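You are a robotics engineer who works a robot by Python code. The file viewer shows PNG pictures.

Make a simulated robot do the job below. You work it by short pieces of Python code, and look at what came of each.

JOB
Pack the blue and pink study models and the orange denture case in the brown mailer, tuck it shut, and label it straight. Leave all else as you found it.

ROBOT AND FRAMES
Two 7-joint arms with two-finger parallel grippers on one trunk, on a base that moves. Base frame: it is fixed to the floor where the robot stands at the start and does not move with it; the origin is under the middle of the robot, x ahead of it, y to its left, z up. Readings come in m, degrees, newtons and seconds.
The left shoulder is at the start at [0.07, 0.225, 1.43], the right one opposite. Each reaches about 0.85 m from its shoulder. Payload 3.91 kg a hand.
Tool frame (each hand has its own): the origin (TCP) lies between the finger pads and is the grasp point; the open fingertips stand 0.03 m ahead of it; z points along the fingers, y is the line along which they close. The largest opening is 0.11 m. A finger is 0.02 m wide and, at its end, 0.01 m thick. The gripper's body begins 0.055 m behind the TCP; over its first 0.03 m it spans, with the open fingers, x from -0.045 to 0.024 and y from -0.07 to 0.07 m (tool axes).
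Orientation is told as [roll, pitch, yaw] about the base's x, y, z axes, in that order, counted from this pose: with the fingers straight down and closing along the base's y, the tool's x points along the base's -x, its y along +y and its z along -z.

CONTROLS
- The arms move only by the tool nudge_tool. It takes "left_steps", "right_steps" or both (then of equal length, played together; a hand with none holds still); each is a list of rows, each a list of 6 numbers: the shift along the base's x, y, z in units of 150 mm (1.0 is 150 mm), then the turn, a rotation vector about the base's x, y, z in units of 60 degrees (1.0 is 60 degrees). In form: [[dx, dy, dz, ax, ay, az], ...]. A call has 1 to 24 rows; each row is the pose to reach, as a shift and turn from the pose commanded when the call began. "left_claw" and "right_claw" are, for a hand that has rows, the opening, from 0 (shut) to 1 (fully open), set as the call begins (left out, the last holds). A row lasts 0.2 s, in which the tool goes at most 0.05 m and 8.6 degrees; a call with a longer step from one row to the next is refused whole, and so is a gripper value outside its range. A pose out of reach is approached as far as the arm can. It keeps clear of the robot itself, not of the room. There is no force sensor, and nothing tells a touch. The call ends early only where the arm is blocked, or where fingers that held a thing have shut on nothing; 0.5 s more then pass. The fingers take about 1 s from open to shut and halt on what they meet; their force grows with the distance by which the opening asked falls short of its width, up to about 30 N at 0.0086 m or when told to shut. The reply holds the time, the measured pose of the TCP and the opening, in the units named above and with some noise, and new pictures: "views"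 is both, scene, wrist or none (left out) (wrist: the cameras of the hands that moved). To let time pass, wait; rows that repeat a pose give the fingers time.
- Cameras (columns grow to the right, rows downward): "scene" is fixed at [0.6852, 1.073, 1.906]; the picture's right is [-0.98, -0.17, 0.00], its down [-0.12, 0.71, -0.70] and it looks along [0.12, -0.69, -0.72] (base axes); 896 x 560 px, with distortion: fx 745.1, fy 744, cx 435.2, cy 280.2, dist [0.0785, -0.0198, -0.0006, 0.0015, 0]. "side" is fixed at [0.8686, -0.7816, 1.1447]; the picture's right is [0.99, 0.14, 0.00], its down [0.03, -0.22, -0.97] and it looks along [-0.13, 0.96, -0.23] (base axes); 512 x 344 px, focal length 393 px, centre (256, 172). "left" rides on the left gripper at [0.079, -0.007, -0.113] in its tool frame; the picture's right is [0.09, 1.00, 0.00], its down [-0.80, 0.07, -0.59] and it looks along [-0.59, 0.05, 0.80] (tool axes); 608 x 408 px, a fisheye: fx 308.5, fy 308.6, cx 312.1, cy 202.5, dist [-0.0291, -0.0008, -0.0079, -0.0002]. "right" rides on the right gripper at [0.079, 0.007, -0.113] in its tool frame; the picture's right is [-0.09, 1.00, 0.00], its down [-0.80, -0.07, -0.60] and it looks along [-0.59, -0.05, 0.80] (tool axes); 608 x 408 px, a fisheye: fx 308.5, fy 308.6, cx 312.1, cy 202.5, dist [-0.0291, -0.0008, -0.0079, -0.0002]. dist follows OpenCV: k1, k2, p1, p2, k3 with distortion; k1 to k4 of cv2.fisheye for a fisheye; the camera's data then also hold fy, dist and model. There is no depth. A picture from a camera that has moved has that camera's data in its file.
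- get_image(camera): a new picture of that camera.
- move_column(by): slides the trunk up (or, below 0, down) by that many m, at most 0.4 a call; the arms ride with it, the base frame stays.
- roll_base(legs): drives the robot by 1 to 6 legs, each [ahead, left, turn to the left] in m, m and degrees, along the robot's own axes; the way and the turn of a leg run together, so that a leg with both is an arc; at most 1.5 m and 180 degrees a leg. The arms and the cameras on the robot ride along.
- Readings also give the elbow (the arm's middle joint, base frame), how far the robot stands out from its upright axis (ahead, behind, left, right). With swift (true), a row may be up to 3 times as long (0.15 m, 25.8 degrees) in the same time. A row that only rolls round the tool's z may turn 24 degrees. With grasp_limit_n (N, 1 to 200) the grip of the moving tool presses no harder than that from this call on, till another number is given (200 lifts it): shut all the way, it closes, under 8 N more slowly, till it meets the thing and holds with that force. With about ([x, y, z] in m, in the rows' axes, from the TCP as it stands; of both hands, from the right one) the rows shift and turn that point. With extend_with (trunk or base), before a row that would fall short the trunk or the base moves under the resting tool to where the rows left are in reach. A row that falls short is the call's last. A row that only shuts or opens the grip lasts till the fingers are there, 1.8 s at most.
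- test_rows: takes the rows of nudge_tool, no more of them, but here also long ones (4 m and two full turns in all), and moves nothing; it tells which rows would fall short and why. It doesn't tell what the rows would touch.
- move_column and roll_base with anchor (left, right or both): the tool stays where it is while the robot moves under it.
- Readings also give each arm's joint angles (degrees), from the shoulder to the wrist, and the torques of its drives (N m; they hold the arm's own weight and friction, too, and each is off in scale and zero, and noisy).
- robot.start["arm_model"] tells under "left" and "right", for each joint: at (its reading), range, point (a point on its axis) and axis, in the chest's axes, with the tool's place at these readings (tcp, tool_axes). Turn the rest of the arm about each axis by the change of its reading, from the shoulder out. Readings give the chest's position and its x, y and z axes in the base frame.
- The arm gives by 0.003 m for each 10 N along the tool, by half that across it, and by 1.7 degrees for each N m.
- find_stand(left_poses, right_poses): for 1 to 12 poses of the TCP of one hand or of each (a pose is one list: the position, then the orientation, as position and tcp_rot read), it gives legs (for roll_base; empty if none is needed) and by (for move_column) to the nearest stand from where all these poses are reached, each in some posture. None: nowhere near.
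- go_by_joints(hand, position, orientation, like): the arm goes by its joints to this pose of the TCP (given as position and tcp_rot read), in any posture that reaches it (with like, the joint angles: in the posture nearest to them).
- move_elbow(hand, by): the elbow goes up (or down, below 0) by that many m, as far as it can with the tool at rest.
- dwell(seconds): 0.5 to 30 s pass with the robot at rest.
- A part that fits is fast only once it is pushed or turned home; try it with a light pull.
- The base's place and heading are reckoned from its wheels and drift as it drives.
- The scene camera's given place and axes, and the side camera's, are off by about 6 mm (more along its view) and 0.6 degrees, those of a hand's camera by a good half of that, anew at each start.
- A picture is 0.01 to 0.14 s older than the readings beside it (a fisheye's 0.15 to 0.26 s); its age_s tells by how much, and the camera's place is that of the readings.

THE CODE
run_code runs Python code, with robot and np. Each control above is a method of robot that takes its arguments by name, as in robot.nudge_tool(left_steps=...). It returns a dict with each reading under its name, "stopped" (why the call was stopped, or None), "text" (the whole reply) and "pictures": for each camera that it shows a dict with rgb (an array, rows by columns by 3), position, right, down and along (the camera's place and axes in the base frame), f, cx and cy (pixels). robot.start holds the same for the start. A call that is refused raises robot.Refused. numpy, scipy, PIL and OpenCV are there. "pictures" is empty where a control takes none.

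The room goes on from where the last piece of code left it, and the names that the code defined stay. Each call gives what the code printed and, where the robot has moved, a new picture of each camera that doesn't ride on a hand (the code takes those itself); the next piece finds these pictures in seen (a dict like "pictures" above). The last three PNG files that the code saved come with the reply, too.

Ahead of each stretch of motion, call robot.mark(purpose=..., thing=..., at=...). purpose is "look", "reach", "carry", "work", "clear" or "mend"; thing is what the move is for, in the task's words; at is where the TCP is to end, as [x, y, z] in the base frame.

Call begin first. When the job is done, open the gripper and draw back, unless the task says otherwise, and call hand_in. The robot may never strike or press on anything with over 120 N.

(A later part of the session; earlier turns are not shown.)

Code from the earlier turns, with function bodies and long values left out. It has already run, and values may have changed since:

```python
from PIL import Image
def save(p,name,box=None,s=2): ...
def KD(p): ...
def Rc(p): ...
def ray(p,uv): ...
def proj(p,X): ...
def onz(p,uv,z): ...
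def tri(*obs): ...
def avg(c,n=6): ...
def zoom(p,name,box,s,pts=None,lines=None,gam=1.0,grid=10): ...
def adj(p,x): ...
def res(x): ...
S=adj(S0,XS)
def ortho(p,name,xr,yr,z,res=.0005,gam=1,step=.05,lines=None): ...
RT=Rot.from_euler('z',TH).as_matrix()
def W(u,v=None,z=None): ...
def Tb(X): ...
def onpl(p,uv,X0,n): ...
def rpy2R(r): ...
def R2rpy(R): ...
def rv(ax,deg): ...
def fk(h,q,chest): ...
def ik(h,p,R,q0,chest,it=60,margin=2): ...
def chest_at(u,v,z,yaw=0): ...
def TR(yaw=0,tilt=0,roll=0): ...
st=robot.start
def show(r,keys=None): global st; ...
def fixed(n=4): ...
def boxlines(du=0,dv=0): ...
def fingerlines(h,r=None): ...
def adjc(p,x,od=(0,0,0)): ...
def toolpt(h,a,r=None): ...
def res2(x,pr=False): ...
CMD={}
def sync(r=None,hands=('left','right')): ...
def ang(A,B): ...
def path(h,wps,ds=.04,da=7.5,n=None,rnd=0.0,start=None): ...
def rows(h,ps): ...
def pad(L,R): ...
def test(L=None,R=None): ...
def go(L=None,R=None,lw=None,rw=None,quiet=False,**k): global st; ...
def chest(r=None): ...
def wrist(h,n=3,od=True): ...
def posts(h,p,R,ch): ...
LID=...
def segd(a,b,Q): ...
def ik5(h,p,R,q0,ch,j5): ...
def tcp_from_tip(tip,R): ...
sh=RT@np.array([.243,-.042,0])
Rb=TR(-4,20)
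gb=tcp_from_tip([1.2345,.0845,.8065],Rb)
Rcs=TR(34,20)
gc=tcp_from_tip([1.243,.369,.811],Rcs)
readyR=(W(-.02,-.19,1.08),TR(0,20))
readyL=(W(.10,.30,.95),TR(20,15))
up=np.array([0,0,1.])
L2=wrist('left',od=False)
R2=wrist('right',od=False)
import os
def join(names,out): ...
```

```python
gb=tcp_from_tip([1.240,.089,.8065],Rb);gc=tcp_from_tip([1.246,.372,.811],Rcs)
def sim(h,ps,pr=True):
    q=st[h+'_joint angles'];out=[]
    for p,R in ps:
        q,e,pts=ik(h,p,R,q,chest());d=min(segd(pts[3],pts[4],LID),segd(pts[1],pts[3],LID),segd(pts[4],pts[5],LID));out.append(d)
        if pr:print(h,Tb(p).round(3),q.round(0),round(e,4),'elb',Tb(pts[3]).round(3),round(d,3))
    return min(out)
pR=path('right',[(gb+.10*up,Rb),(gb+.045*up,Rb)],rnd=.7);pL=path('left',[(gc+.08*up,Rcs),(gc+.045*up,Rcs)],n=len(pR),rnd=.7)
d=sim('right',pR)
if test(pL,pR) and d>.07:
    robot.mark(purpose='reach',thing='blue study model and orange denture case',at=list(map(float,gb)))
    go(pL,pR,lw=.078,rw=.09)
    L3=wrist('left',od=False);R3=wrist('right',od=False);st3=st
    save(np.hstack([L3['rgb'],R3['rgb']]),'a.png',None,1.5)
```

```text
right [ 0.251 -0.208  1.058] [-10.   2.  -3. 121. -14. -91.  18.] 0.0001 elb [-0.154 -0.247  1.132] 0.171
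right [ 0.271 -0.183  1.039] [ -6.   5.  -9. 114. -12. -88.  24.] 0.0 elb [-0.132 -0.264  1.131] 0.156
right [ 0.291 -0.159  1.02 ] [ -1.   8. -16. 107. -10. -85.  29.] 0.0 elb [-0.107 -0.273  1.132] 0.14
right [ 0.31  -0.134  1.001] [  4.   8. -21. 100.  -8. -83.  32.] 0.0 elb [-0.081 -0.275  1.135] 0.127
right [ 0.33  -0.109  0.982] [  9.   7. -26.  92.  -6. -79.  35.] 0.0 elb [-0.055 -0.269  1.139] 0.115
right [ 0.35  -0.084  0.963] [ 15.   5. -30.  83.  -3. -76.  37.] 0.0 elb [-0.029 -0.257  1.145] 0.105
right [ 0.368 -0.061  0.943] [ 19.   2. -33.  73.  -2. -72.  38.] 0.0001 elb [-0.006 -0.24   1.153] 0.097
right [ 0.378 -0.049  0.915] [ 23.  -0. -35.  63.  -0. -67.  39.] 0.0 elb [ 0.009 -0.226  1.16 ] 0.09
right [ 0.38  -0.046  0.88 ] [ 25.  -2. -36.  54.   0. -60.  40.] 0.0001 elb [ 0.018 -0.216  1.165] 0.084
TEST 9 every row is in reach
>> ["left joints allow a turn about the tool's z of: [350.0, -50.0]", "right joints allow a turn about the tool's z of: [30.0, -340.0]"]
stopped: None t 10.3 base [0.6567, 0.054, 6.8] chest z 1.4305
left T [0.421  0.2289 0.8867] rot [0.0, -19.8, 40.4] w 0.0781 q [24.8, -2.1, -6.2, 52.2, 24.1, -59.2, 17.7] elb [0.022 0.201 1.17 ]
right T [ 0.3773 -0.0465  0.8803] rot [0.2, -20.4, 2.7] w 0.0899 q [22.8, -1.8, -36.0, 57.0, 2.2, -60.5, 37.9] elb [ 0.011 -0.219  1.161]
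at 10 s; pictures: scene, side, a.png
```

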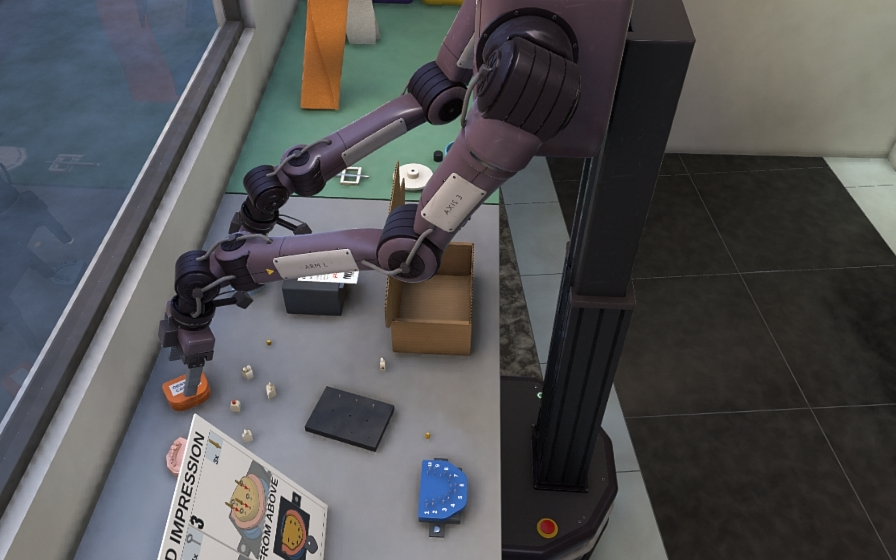

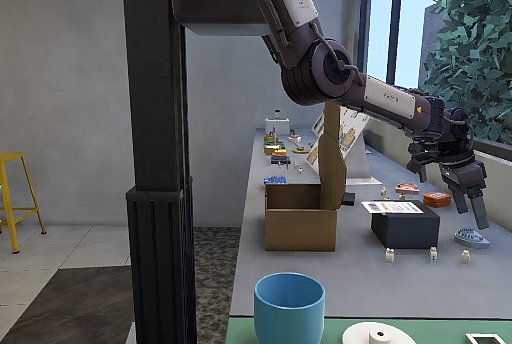

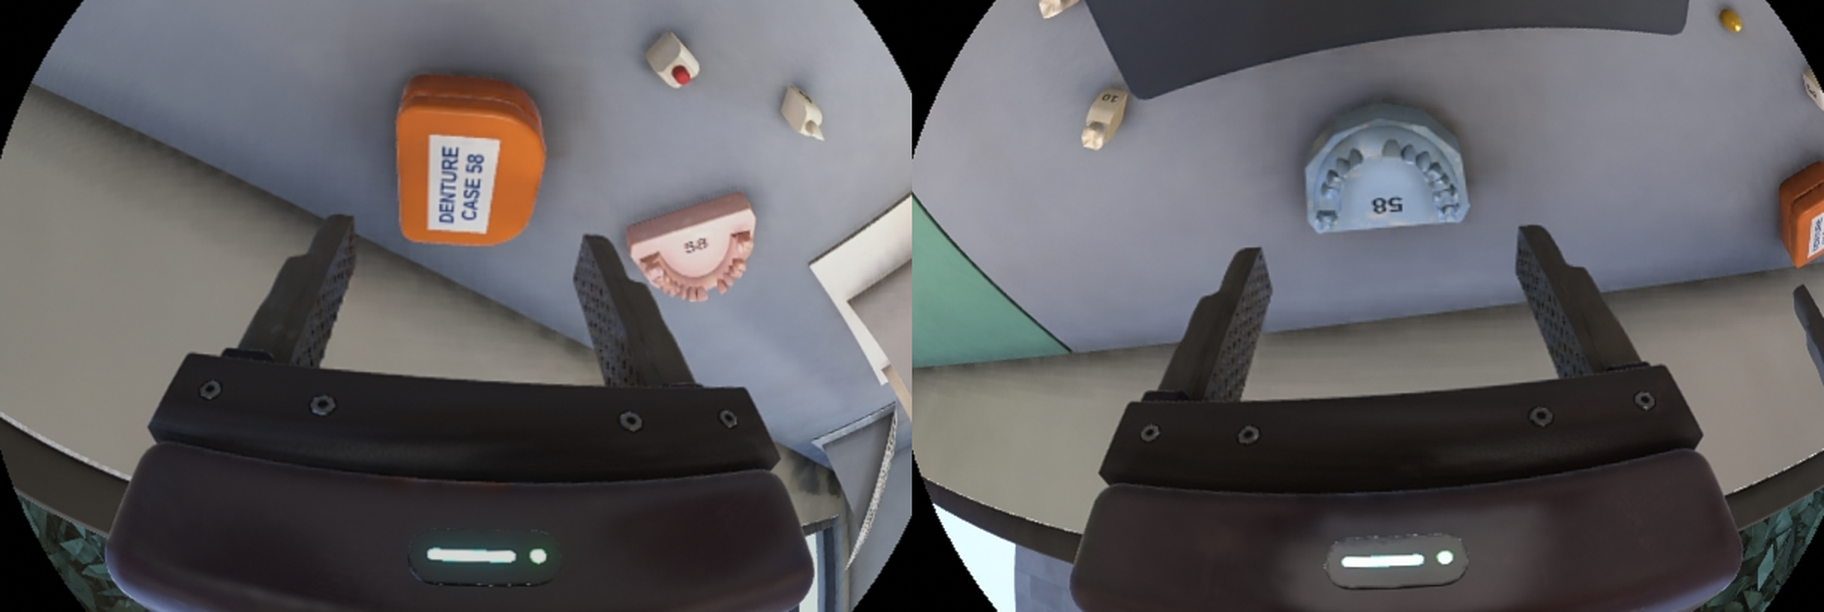

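```python
def foot(g,R,w):
    return [[g+R@np.array([a,s*(w/2+b),.03]) for a,b in [(-.01,0),(.01,0),(.01,.01),(-.01,.01),(-.01,0)]] for s in (-1,1)]
ortho(L3,'c1.png',(1.185,1.305),(.312,.432),.828,res=.00018,step=.01,lines=foot(gc,Rcs,.078))
ortho(R3,'c2.png',(1.18,1.30),(.03,.15),.8125,res=.00018,step=.01,lines=foot(gb,Rb,.09))
join(['c1.png','c2.png'],'a.png')
S3,D3=fixed()
zoom(D3,'b.png',(390,130,512,270),8,lines=[[q-[.005,.004,0] for q in L] for L in fingerlines('right')],gam=.7)
print(tri((R3,(266,156)),(R2,(417.5,117))),tri((L3,(308.5,121.5)),(L2,(258.5,188))),tri((L3,(454.5,50)),(L2,(294.3,91))))
```

```text
(array([1.2654, 0.0554, 0.8138]), [0.0002, 0.0002]) (array([1.2463, 0.3692, 0.8267]), [0.001, 0.001]) (array([1.1536, 0.3849, 0.8217]), [0.0009, 0.0009])
at 10 s; pictures: a.png, b.png
```

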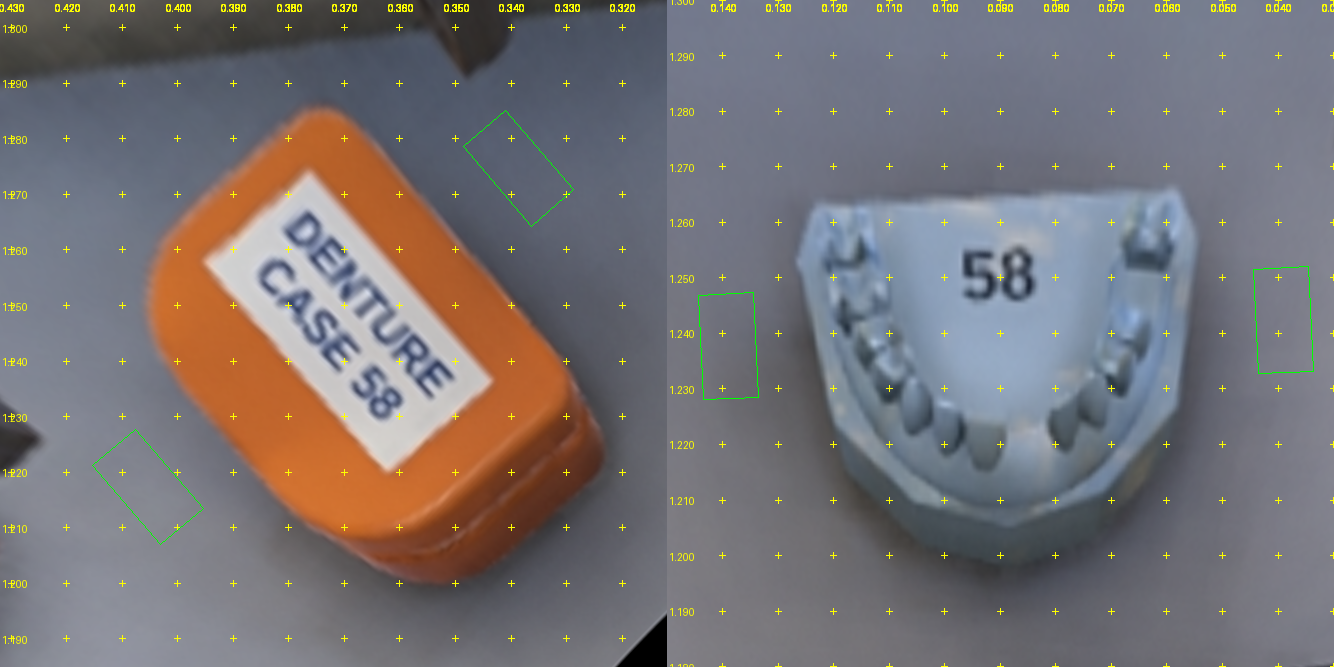

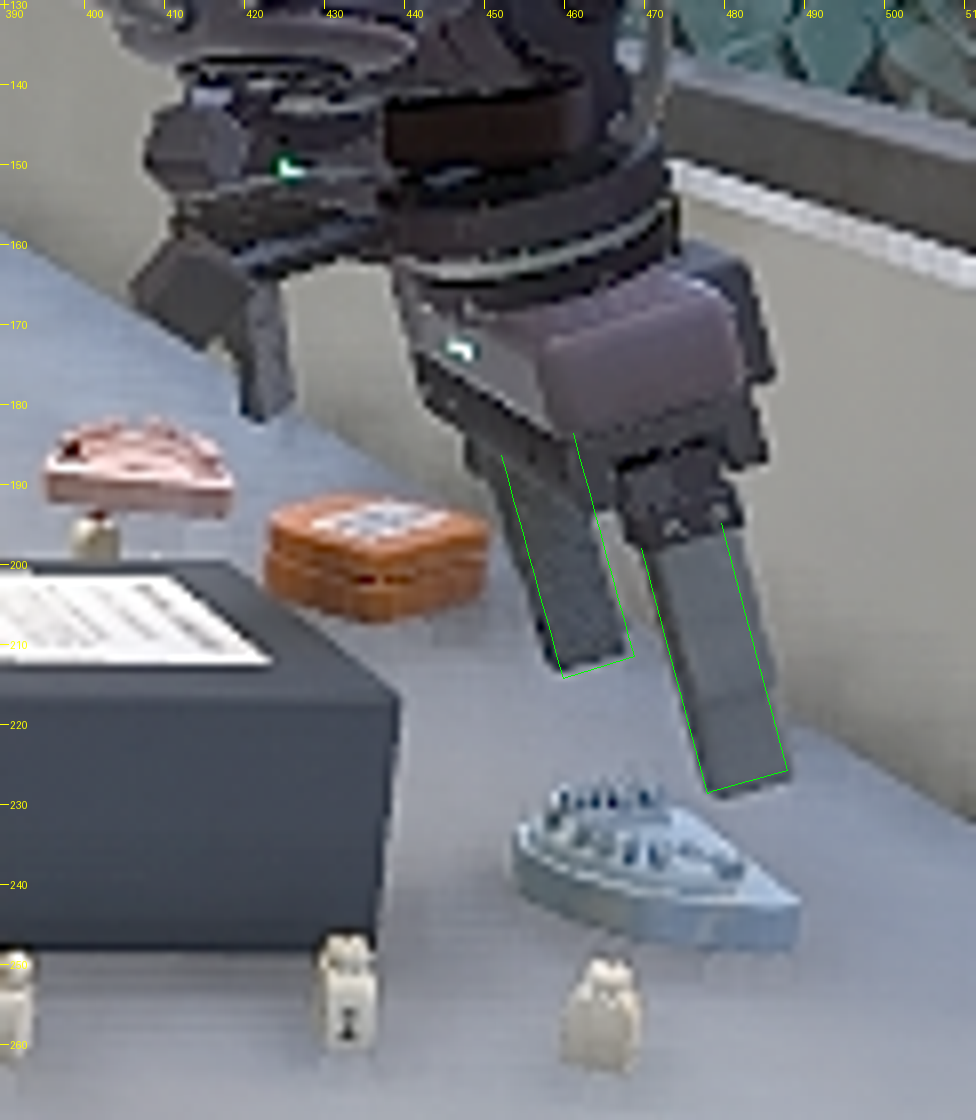

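```python
gb=gb+[.003,.001,-.0012];gc=gc+[0.001,-.001,-.002]
go(path('left',[(gc,Rcs)],n=3),path('right',[(gb,Rb)],n=3))
go([CMD['left']],[CMD['right']],lw=0,rw=0,grasp_limit_n=18)
L4=wrist('left',od=False);R4=wrist('right',od=False);st4=st
save(np.hstack([L4['rgb'],R4['rgb']]),'a.png',None,1.5)
```

```text
>> ["left joints allow a turn about the tool's z of: [350.0, -280.0]", "right joints allow a turn about the tool's z of: [20.0, -330.0]"]
stopped: None t 12.1 base [0.6567, 0.054, 6.8] chest z 1.4305
left T [0.4212 0.2268 0.8399] rot [0.0, -19.9, 40.4] w 0.0781 q [29.6, -3.0, -3.9, 37.0, 20.0, -49.0, 21.5] elb [0.042 0.192 1.181]
right T [ 0.3807 -0.0456  0.8358] rot [0.1, -20.2, 2.8] w 0.0899 q [26.6, -5.4, -36.2, 42.1, 2.7, -51.0, 38.2] elb [ 0.027 -0.201  1.172]
>> ["left joints allow a turn about the tool's z of: [350.0, -280.0]", "right joints allow a turn about the tool's z of: [20.0, -330.0]"]
stopped: None t 14.4 base [0.6567, 0.054, 6.8] chest z 1.4299
left T [0.4197 0.2274 0.8391] rot [-0.1, -19.9, 40.6] w 0.0554 q [29.4, -3.0, -3.8, 37.4, 20.0, -49.0, 21.4] elb [0.043 0.192 1.178]
right T [ 0.3805 -0.0456  0.8349] rot [-0.1, -20.1, 2.8] w 0.0693 q [26.6, -5.4, -36.2, 42.3, 2.8, -51.3, 38.2] elb [ 0.027 -0.201  1.172]
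at 14 s; pictures: scene, side, a.png
```

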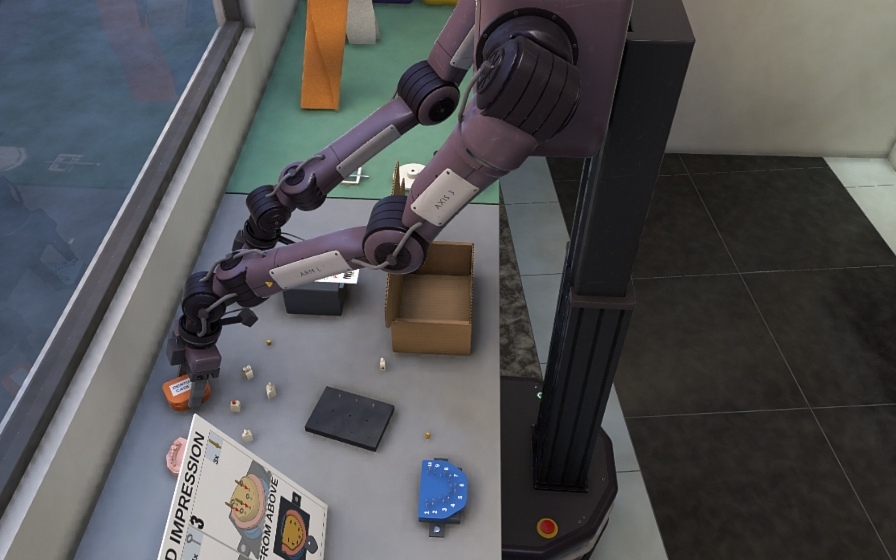

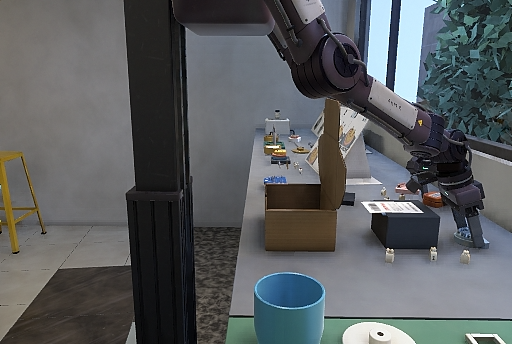

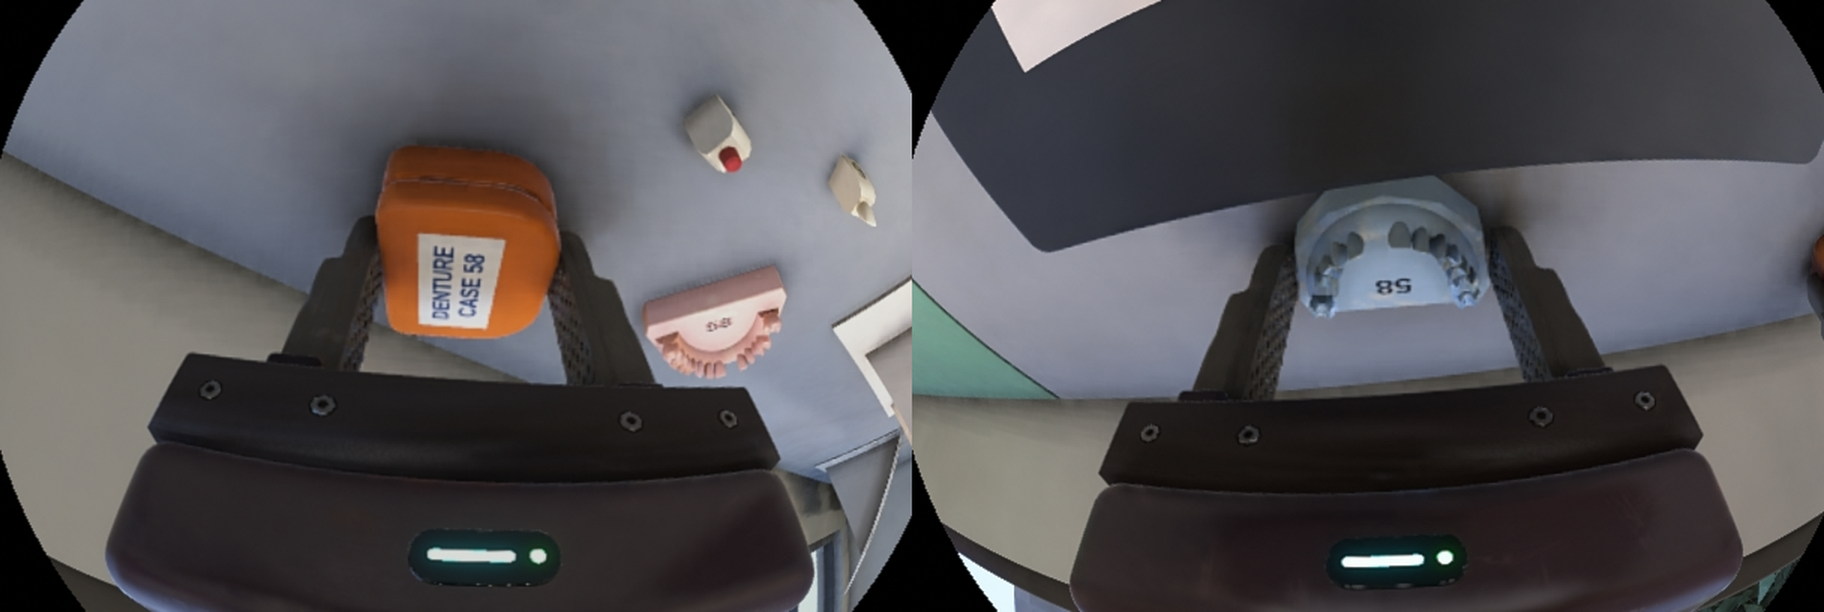

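```python
zb,zc=st['right_position'][2],st['left_position'][2]
R20=TR(0,20)
pR=path('right',[(gb+.11*up,Rb),(W(.22,-.215,1.08),R20)],rnd=.7);pL=path('left',[(gc+.09*up,Rcs),(W(.22,.27,.96),R20)],n=len(pR),rnd=.7)
d=sim('right',pR,False);print(d,sim('left',pL,False))
if test(pL,pR) and d>.07:
    robot.mark(purpose='carry',thing='orange denture case and blue study model',at=list(map(float,W(.015,.045,.843))))
    ok=go(pL,pR)
    L5=wrist('left',od=False);R5=wrist('right',od=False)
    save(np.hstack([L5['rgb'],R5['rgb']]),'a.png',None,1.5)
    if ok and st['left_gripper_width']>.05 and st['right_gripper_width']>.066:
        r=robot.roll_base(legs=[[-.245,.005,0]]);show(r);sync()
        L6=wrist('left',od=False);R6=wrist('right',od=False)
        zoom(L6,'c1.png',(0,0,400,408),2,lines=boxlines(),grid=50);zoom(R6,'c2.png',(208,0,608,408),2,lines=boxlines(),grid=50);join(['c1.png','c2.png'],'b.png')
```

```text
0.0811758547626108 0.1095706076391672
TEST 10 every row is in reach
>> ["left joints allow a turn about the tool's z of: [270.0, -10.0]", "right joints allow a turn about the tool's z of: [200.0, -80.0]"]
stopped: None t 18.1 base [0.6566, 0.054, 6.8] chest z 1.4305
left T [0.2173 0.2704 0.9618] rot [0.0, -20.0, 6.6] w 0.0554 q [-17.6, -8.8, 17.2, 112.6, -13.9, -73.7, -5.7] elb [-0.193  0.17   1.143]
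right T [ 0.2176 -0.2157  1.084 ] rot [0.2, -19.9, 6.6] w 0.0692 q [-16.1, 0.1, -1.6, 129.7, -11.9, -93.7, 13.5] elb [-0.185 -0.238  1.14 ]
stopped: None t 20.4 base [0.4088, 0.0268, 6.6] chest z 1.43
left T [-0.0311  0.2743  0.9629] rot [-0.1, -20.1, 6.7] w 0.0554 q [-17.7, -8.8, 17.2, 112.6, -13.9, -73.6, -5.6] elb [-0.44   0.176  1.141]
right T [-0.031  -0.2093  1.0836] rot [0.1, -20.0, 6.5] w 0.0692 q [-16.1, 0.1, -1.5, 129.8, -11.9, -93.7, 13.4] elb [-0.431 -0.236  1.139]
at 20 s; pictures: scene, side, a.png, b.png
```

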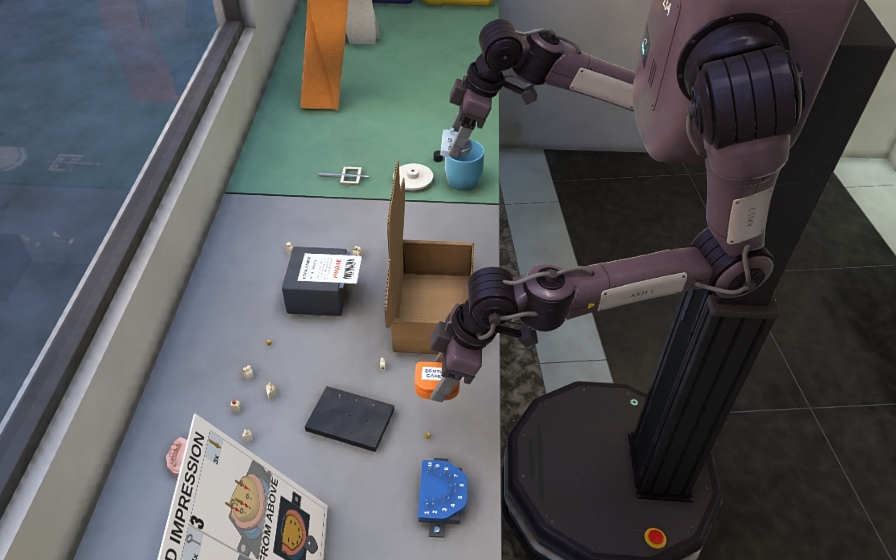

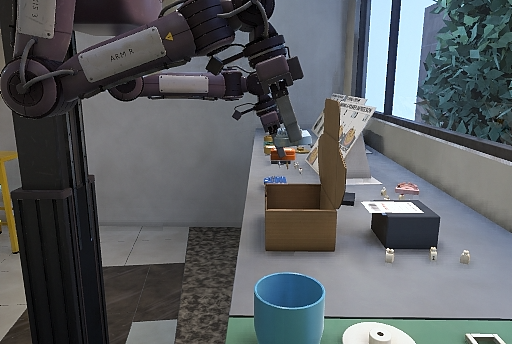

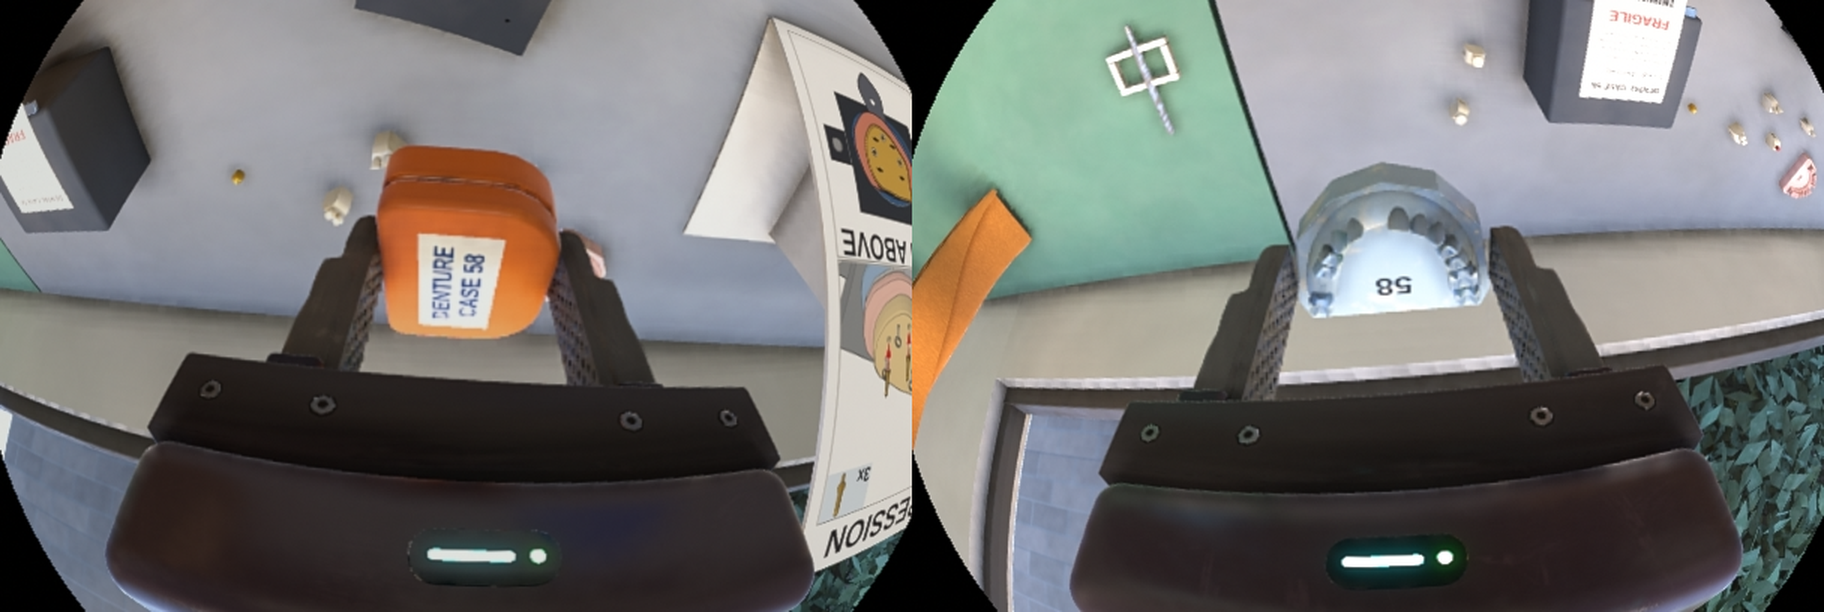

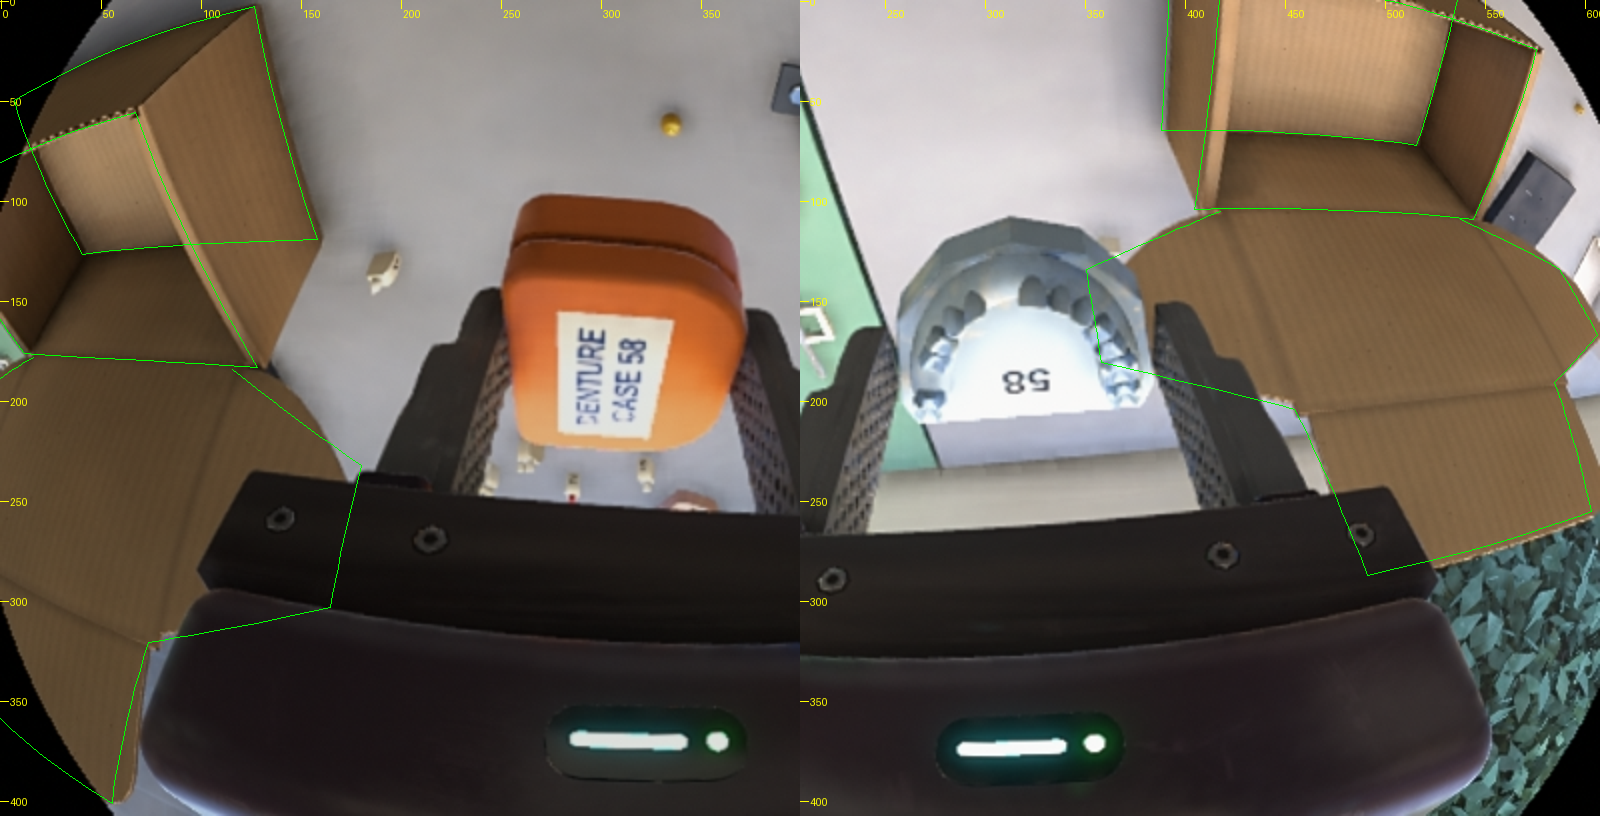

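```python
pc=tcp_from_tip(W(.027,.044,0),R20);pc[2]=zc+.0035
pL=path('left',[(W(.005,.044,.955),R20),(pc+.06*up,R20)],rnd=.6)
if test(pL):
    robot.mark(purpose='carry',thing='orange denture case',at=list(map(float,pc)))
    go(pL)
    L7=wrist('left',od=False)
    def inner(du,dv): return [[W(u+du,v+dv,z) for u,v in [(-.069,-.1005),(-.069,.1005),(.069,.1005),(.069,-.1005),(-.069,-.1005)]] for z in (.804,.89)]
    zoom(L7,'a.png',(0,0,608,408),2.4,lines=inner(.001,.003),grid=20)
```

```text
TEST 8 every row is in reach
>> ["left joints allow a turn about the tool's z of: [350.0, -50.0]"]
stopped: None t 23.1 base [0.4088, 0.0268, 6.6] chest z 1.4298
left T [0.0217 0.045  0.9011] rot [-0.1, -20.0, 6.6] w 0.0554 q [1.2, 5.5, -36.5, 87.0, 17.9, -67.4, 19.5] elb [-0.348  0.233  1.128]
right T [-0.0287 -0.2106  1.0824] rot [0.2, -19.9, 6.6] w 0.0692 q [-16.3, 0.1, -1.5, 129.9, -11.9, -93.7, 13.4] elb [-0.433 -0.234  1.136]
at 23 s; pictures: scene, side, a.png
```

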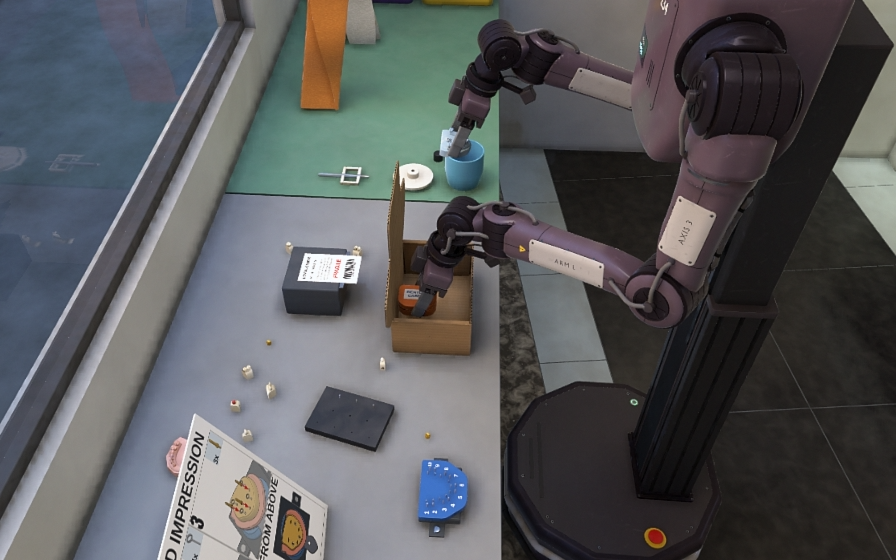

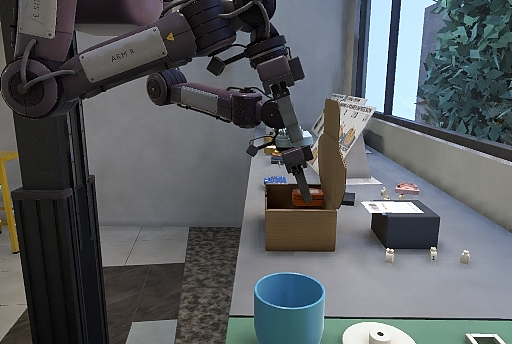

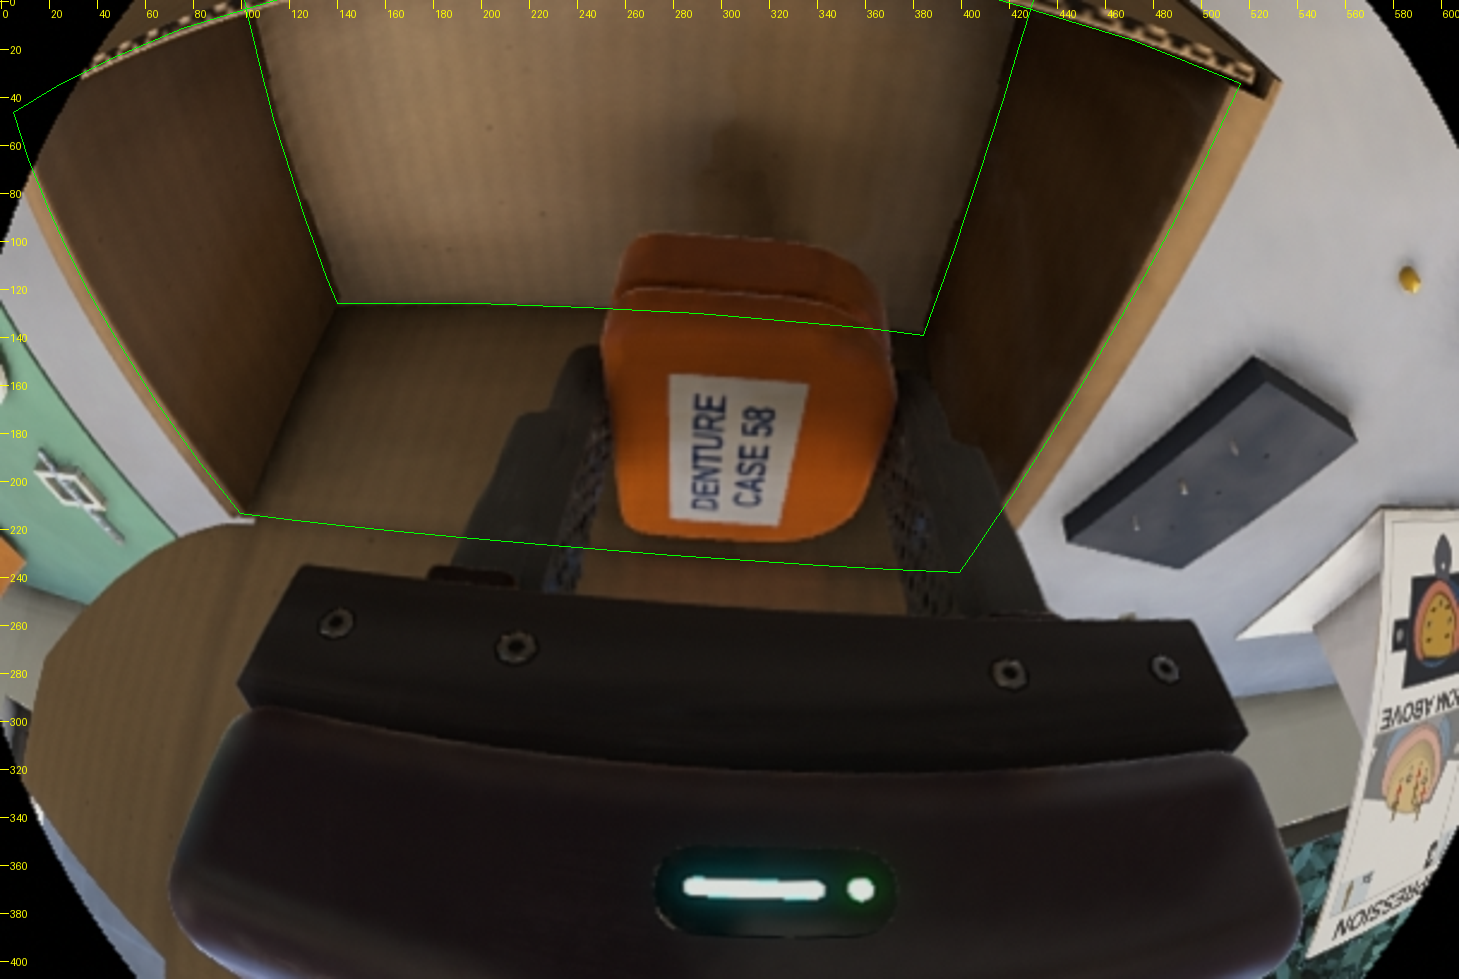

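```python
sync()
pc=tcp_from_tip(W(.028,.044,0),R20);pc[2]=zc+.0035
go(path('left',[(pc+.02*up,R20)],n=2)+[(pc+.006*up,R20),(pc,R20)])
robot.mark(purpose='clear',thing='orange denture case',at=list(map(float,W(0,.29,.96))))
go([CMD['left']],lw=.068)
L8=wrist('left',od=False)
zoom(L8,'a.png',(0,0,608,408),2,lines=inner(.001,.003),grid=20,gam=.7)
```

```text
>> ["left joints allow a turn about the tool's z of: [340.0, -40.0]"]
stopped: None t 24.3 base [0.4088, 0.0268, 6.6] chest z 1.4298
left T [0.0162 0.0428 0.8429] rot [-0.1, -20.0, 6.6] w 0.0554 q [1.6, 2.7, -35.2, 75.5, 15.8, -57.7, 20.9] elb [-0.344  0.215  1.129]
right T [-0.0288 -0.2107  1.0825] rot [0.1, -19.9, 6.6] w 0.0692 q [-16.3, 0.1, -1.5, 129.9, -11.9, -93.7, 13.4] elb [-0.433 -0.234  1.136]
>> ["left joints allow a turn about the tool's z of: [340.0, -40.0]"]
stopped: None t 25.0 base [0.4088, 0.0268, 6.6] chest z 1.4298
left T [0.0162 0.0433 0.8434] rot [-0.1, -20.0, 6.6] w 0.0674 q [1.5, 2.7, -35.2, 75.7, 15.7, -57.8, 20.8] elb [-0.346  0.216  1.131]
right T [-0.0289 -0.2107  1.0824] rot [0.2, -19.9, 6.6] w 0.0692 q [-16.3, 0.1, -1.5, 129.9, -11.9, -93.7, 13.4] elb [-0.433 -0.234  1.136]
at 25 s; pictures: scene, side, a.png
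```

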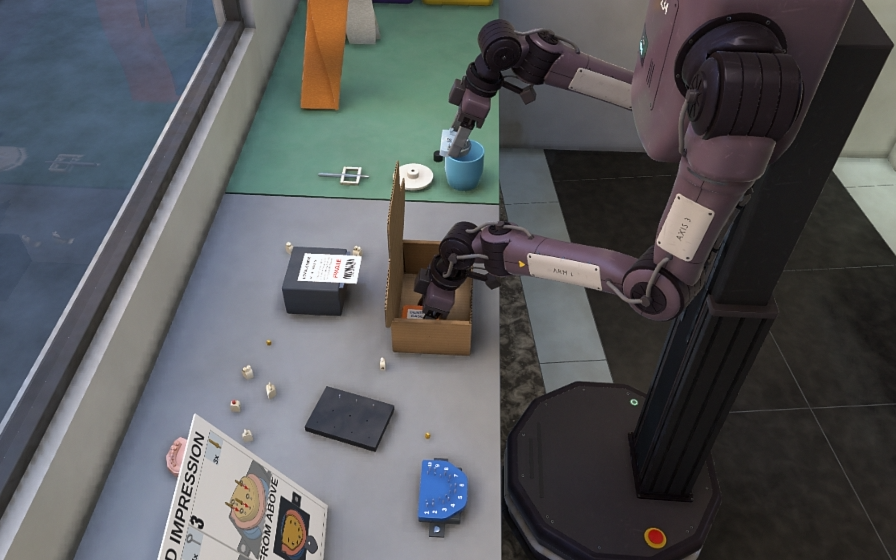

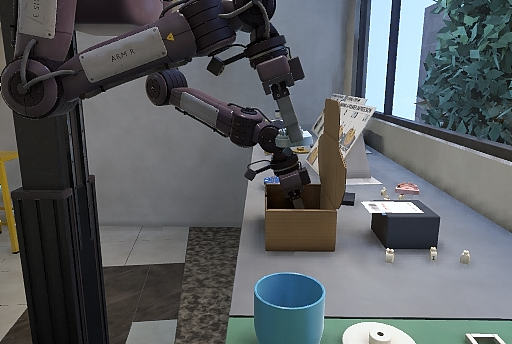

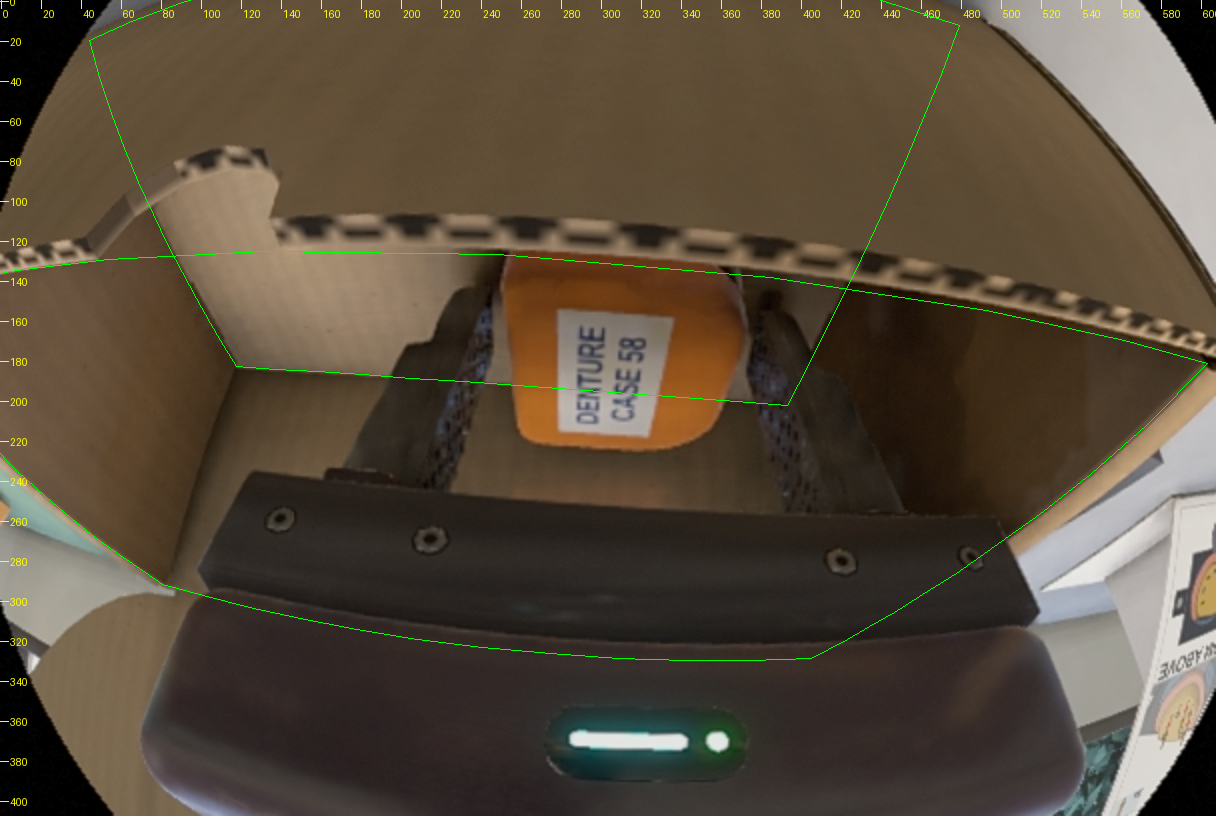

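```python
sync()
pb=tcp_from_tip(W(.037,-.039,0),R20);pb[2]=zb+.0035
pL=path('left',[(W(.012,.043,.90),R20),(W(-.01,.05,.96),R20),(W(-.02,.29,.97),TR(10,8))],rnd=.6)
pR=[CMD['right']]*5+path('right',[(W(.005,-.039,.965),R20),(pb+.06*up-RT[:,0]*.004,R20)],rnd=.6)
a,b=pad(pL,pR);print([round(float(np.linalg.norm(x[0]-y[0])),2) for x,y in zip(a,b)])
if test(pL,pR):
    robot.mark(purpose='carry',thing='blue study model',at=list(map(float,pb)))
    go(pL,pR)
    R7=wrist('right',od=False)
    zoom(R7,'a.png',(0,0,608,408),2.2,lines=inner(.001,.003)+foot(pb,R20,.077),grid=20,gam=.7)
```

```text
[0.33, 0.31, 0.3, 0.31, 0.34, 0.34, 0.34, 0.33, 0.34, 0.34, 0.33, 0.34]
TEST 12 every row is in reach
>> ["left joints allow a turn about the tool's z of: [230.0, -240.0]", "right joints allow a turn about the tool's z of: [90.0, -350.0]"]
stopped: None t 28.5 base [0.4088, 0.0268, 6.6] chest z 1.4312
left T [-0.0208  0.2924  0.9698] rot [0.0, -7.9, 17.0] w 0.0674 q [-9.7, -2.1, 11.1, 107.6, 6.3, -89.5, -7.4] elb [-0.399  0.209  1.131]
right T [ 0.0257 -0.0377  0.8983] rot [0.1, -19.9, 6.6] w 0.0692 q [9.3, 10.9, -45.3, 84.3, 0.3, -69.0, 46.2] elb [-0.308 -0.278  1.14 ]
at 29 s; pictures: scene, side, a.png
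```

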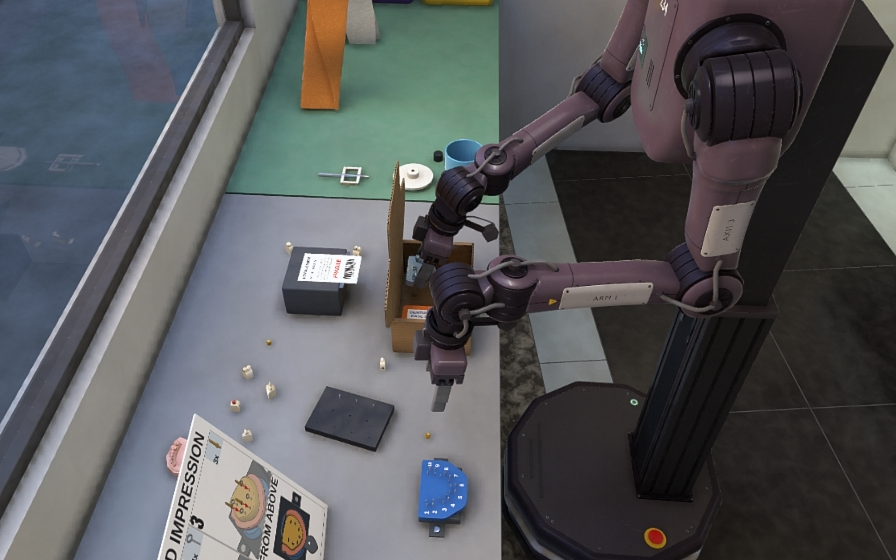

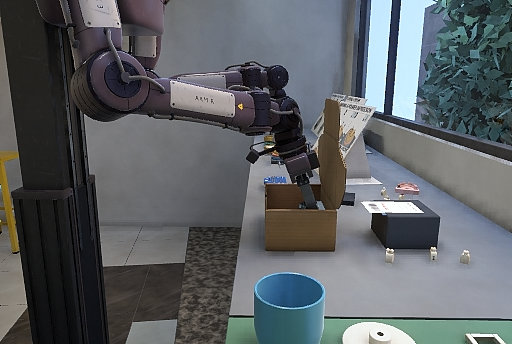

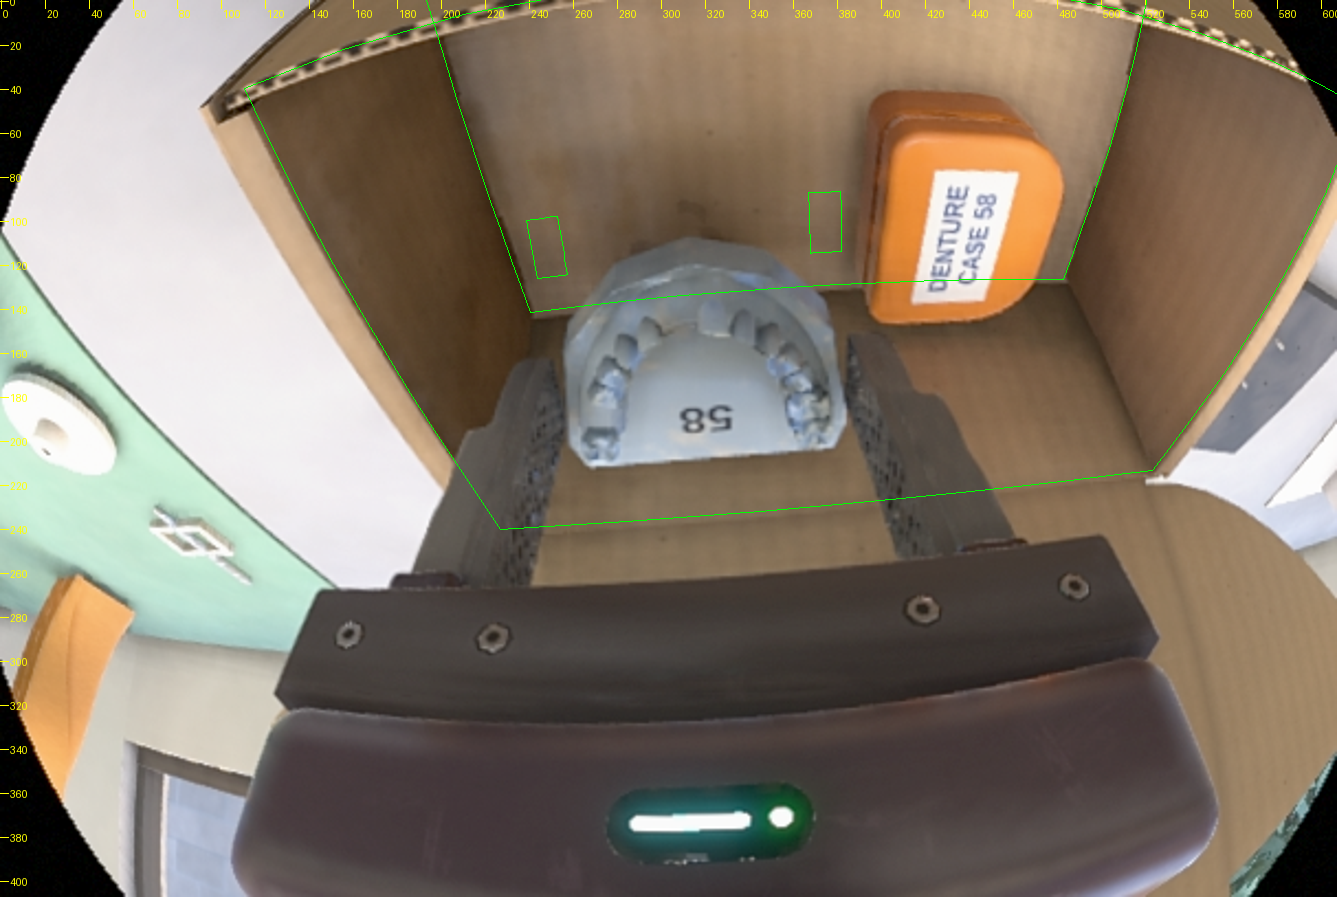

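```python
sync()
pb=tcp_from_tip(W(.040,-.037,0),R20);pb[2]=zb+.0035
go(R=path('right',[(pb+.02*up,R20)],n=2)+[(pb+.006*up,R20),(pb,R20)])
readyR=(W(-.02,-.24,1.08),R20)
robot.mark(purpose='clear',thing='blue study model',at=list(map(float,readyR[0])))
go(R=[CMD['right']],rw=.080,quiet=True);print(st['right_gripper_width'])
pR=path('right',[(W(.026,-.037,.89),R20),(W(-.005,-.045,.96),R20),readyR],rnd=.6)
if test(R=pR): go(R=pR)
R8=wrist('right',od=False)
zoom(R8,'a.png',(300,0,608,200),4,lines=inner(.001,.003),grid=20,gam=.7)
Rp=TR(70,6);gp=tcp_from_tip([1.1872+.233*.024,.4695+.972*.024,.8040],Rp);print(Tb(gp))
for s in [(.245,.03),(.245,.05)]:
    sh=RT@np.array([*s,0])
    test(path('left',[(gp-sh+.09*up,Rp),(gp-sh,Rp)]))
```

```text
>> ["right joints allow a turn about the tool's z of: [70.0, -340.0]"]
stopped: None t 29.6 base [0.4088, 0.0268, 6.6] chest z 1.4312
left T [-0.0211  0.2926  0.9699] rot [0.0, -8.0, 17.0] w 0.0674 q [-9.7, -2.1, 11.1, 107.6, 6.3, -89.5, -7.4] elb [-0.399  0.209  1.131]
right T [ 0.0277 -0.0365  0.8393] rot [0.1, -20.0, 6.6] w 0.0691 q [11.4, 7.9, -47.5, 70.7, 2.2, -59.0, 46.3] elb [-0.299 -0.262  1.137]
>> ["right joints allow a turn about the tool's z of: [70.0, -340.0]"]
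0.0801
TEST 9 every row is in reach
>> ["right joints allow a turn about the tool's z of: [210.0, -40.0]"]
stopped: None t 32.9 base [0.4088, 0.0268, 6.6] chest z 1.4303
left T [-0.0208  0.2924  0.9697] rot [0.0, -7.9, 17.0] w 0.0674 q [-9.6, -2.1, 11.1, 107.3, 6.3, -89.4, -7.4] elb [-0.401  0.206  1.134]
right T [-0.0213 -0.2402  1.0801] rot [0.0, -20.1, 6.7] w 0.0801 q [-14.6, -6.0, 7.0, 128.4, -16.9, -93.2, 7.8] elb [-0.424 -0.206  1.137]
[0.3897 0.3568 0.8338]
TEST 11 every row is in reach
TEST 11 every row is in reach
at 33 s; pictures: scene, side, a.png
```

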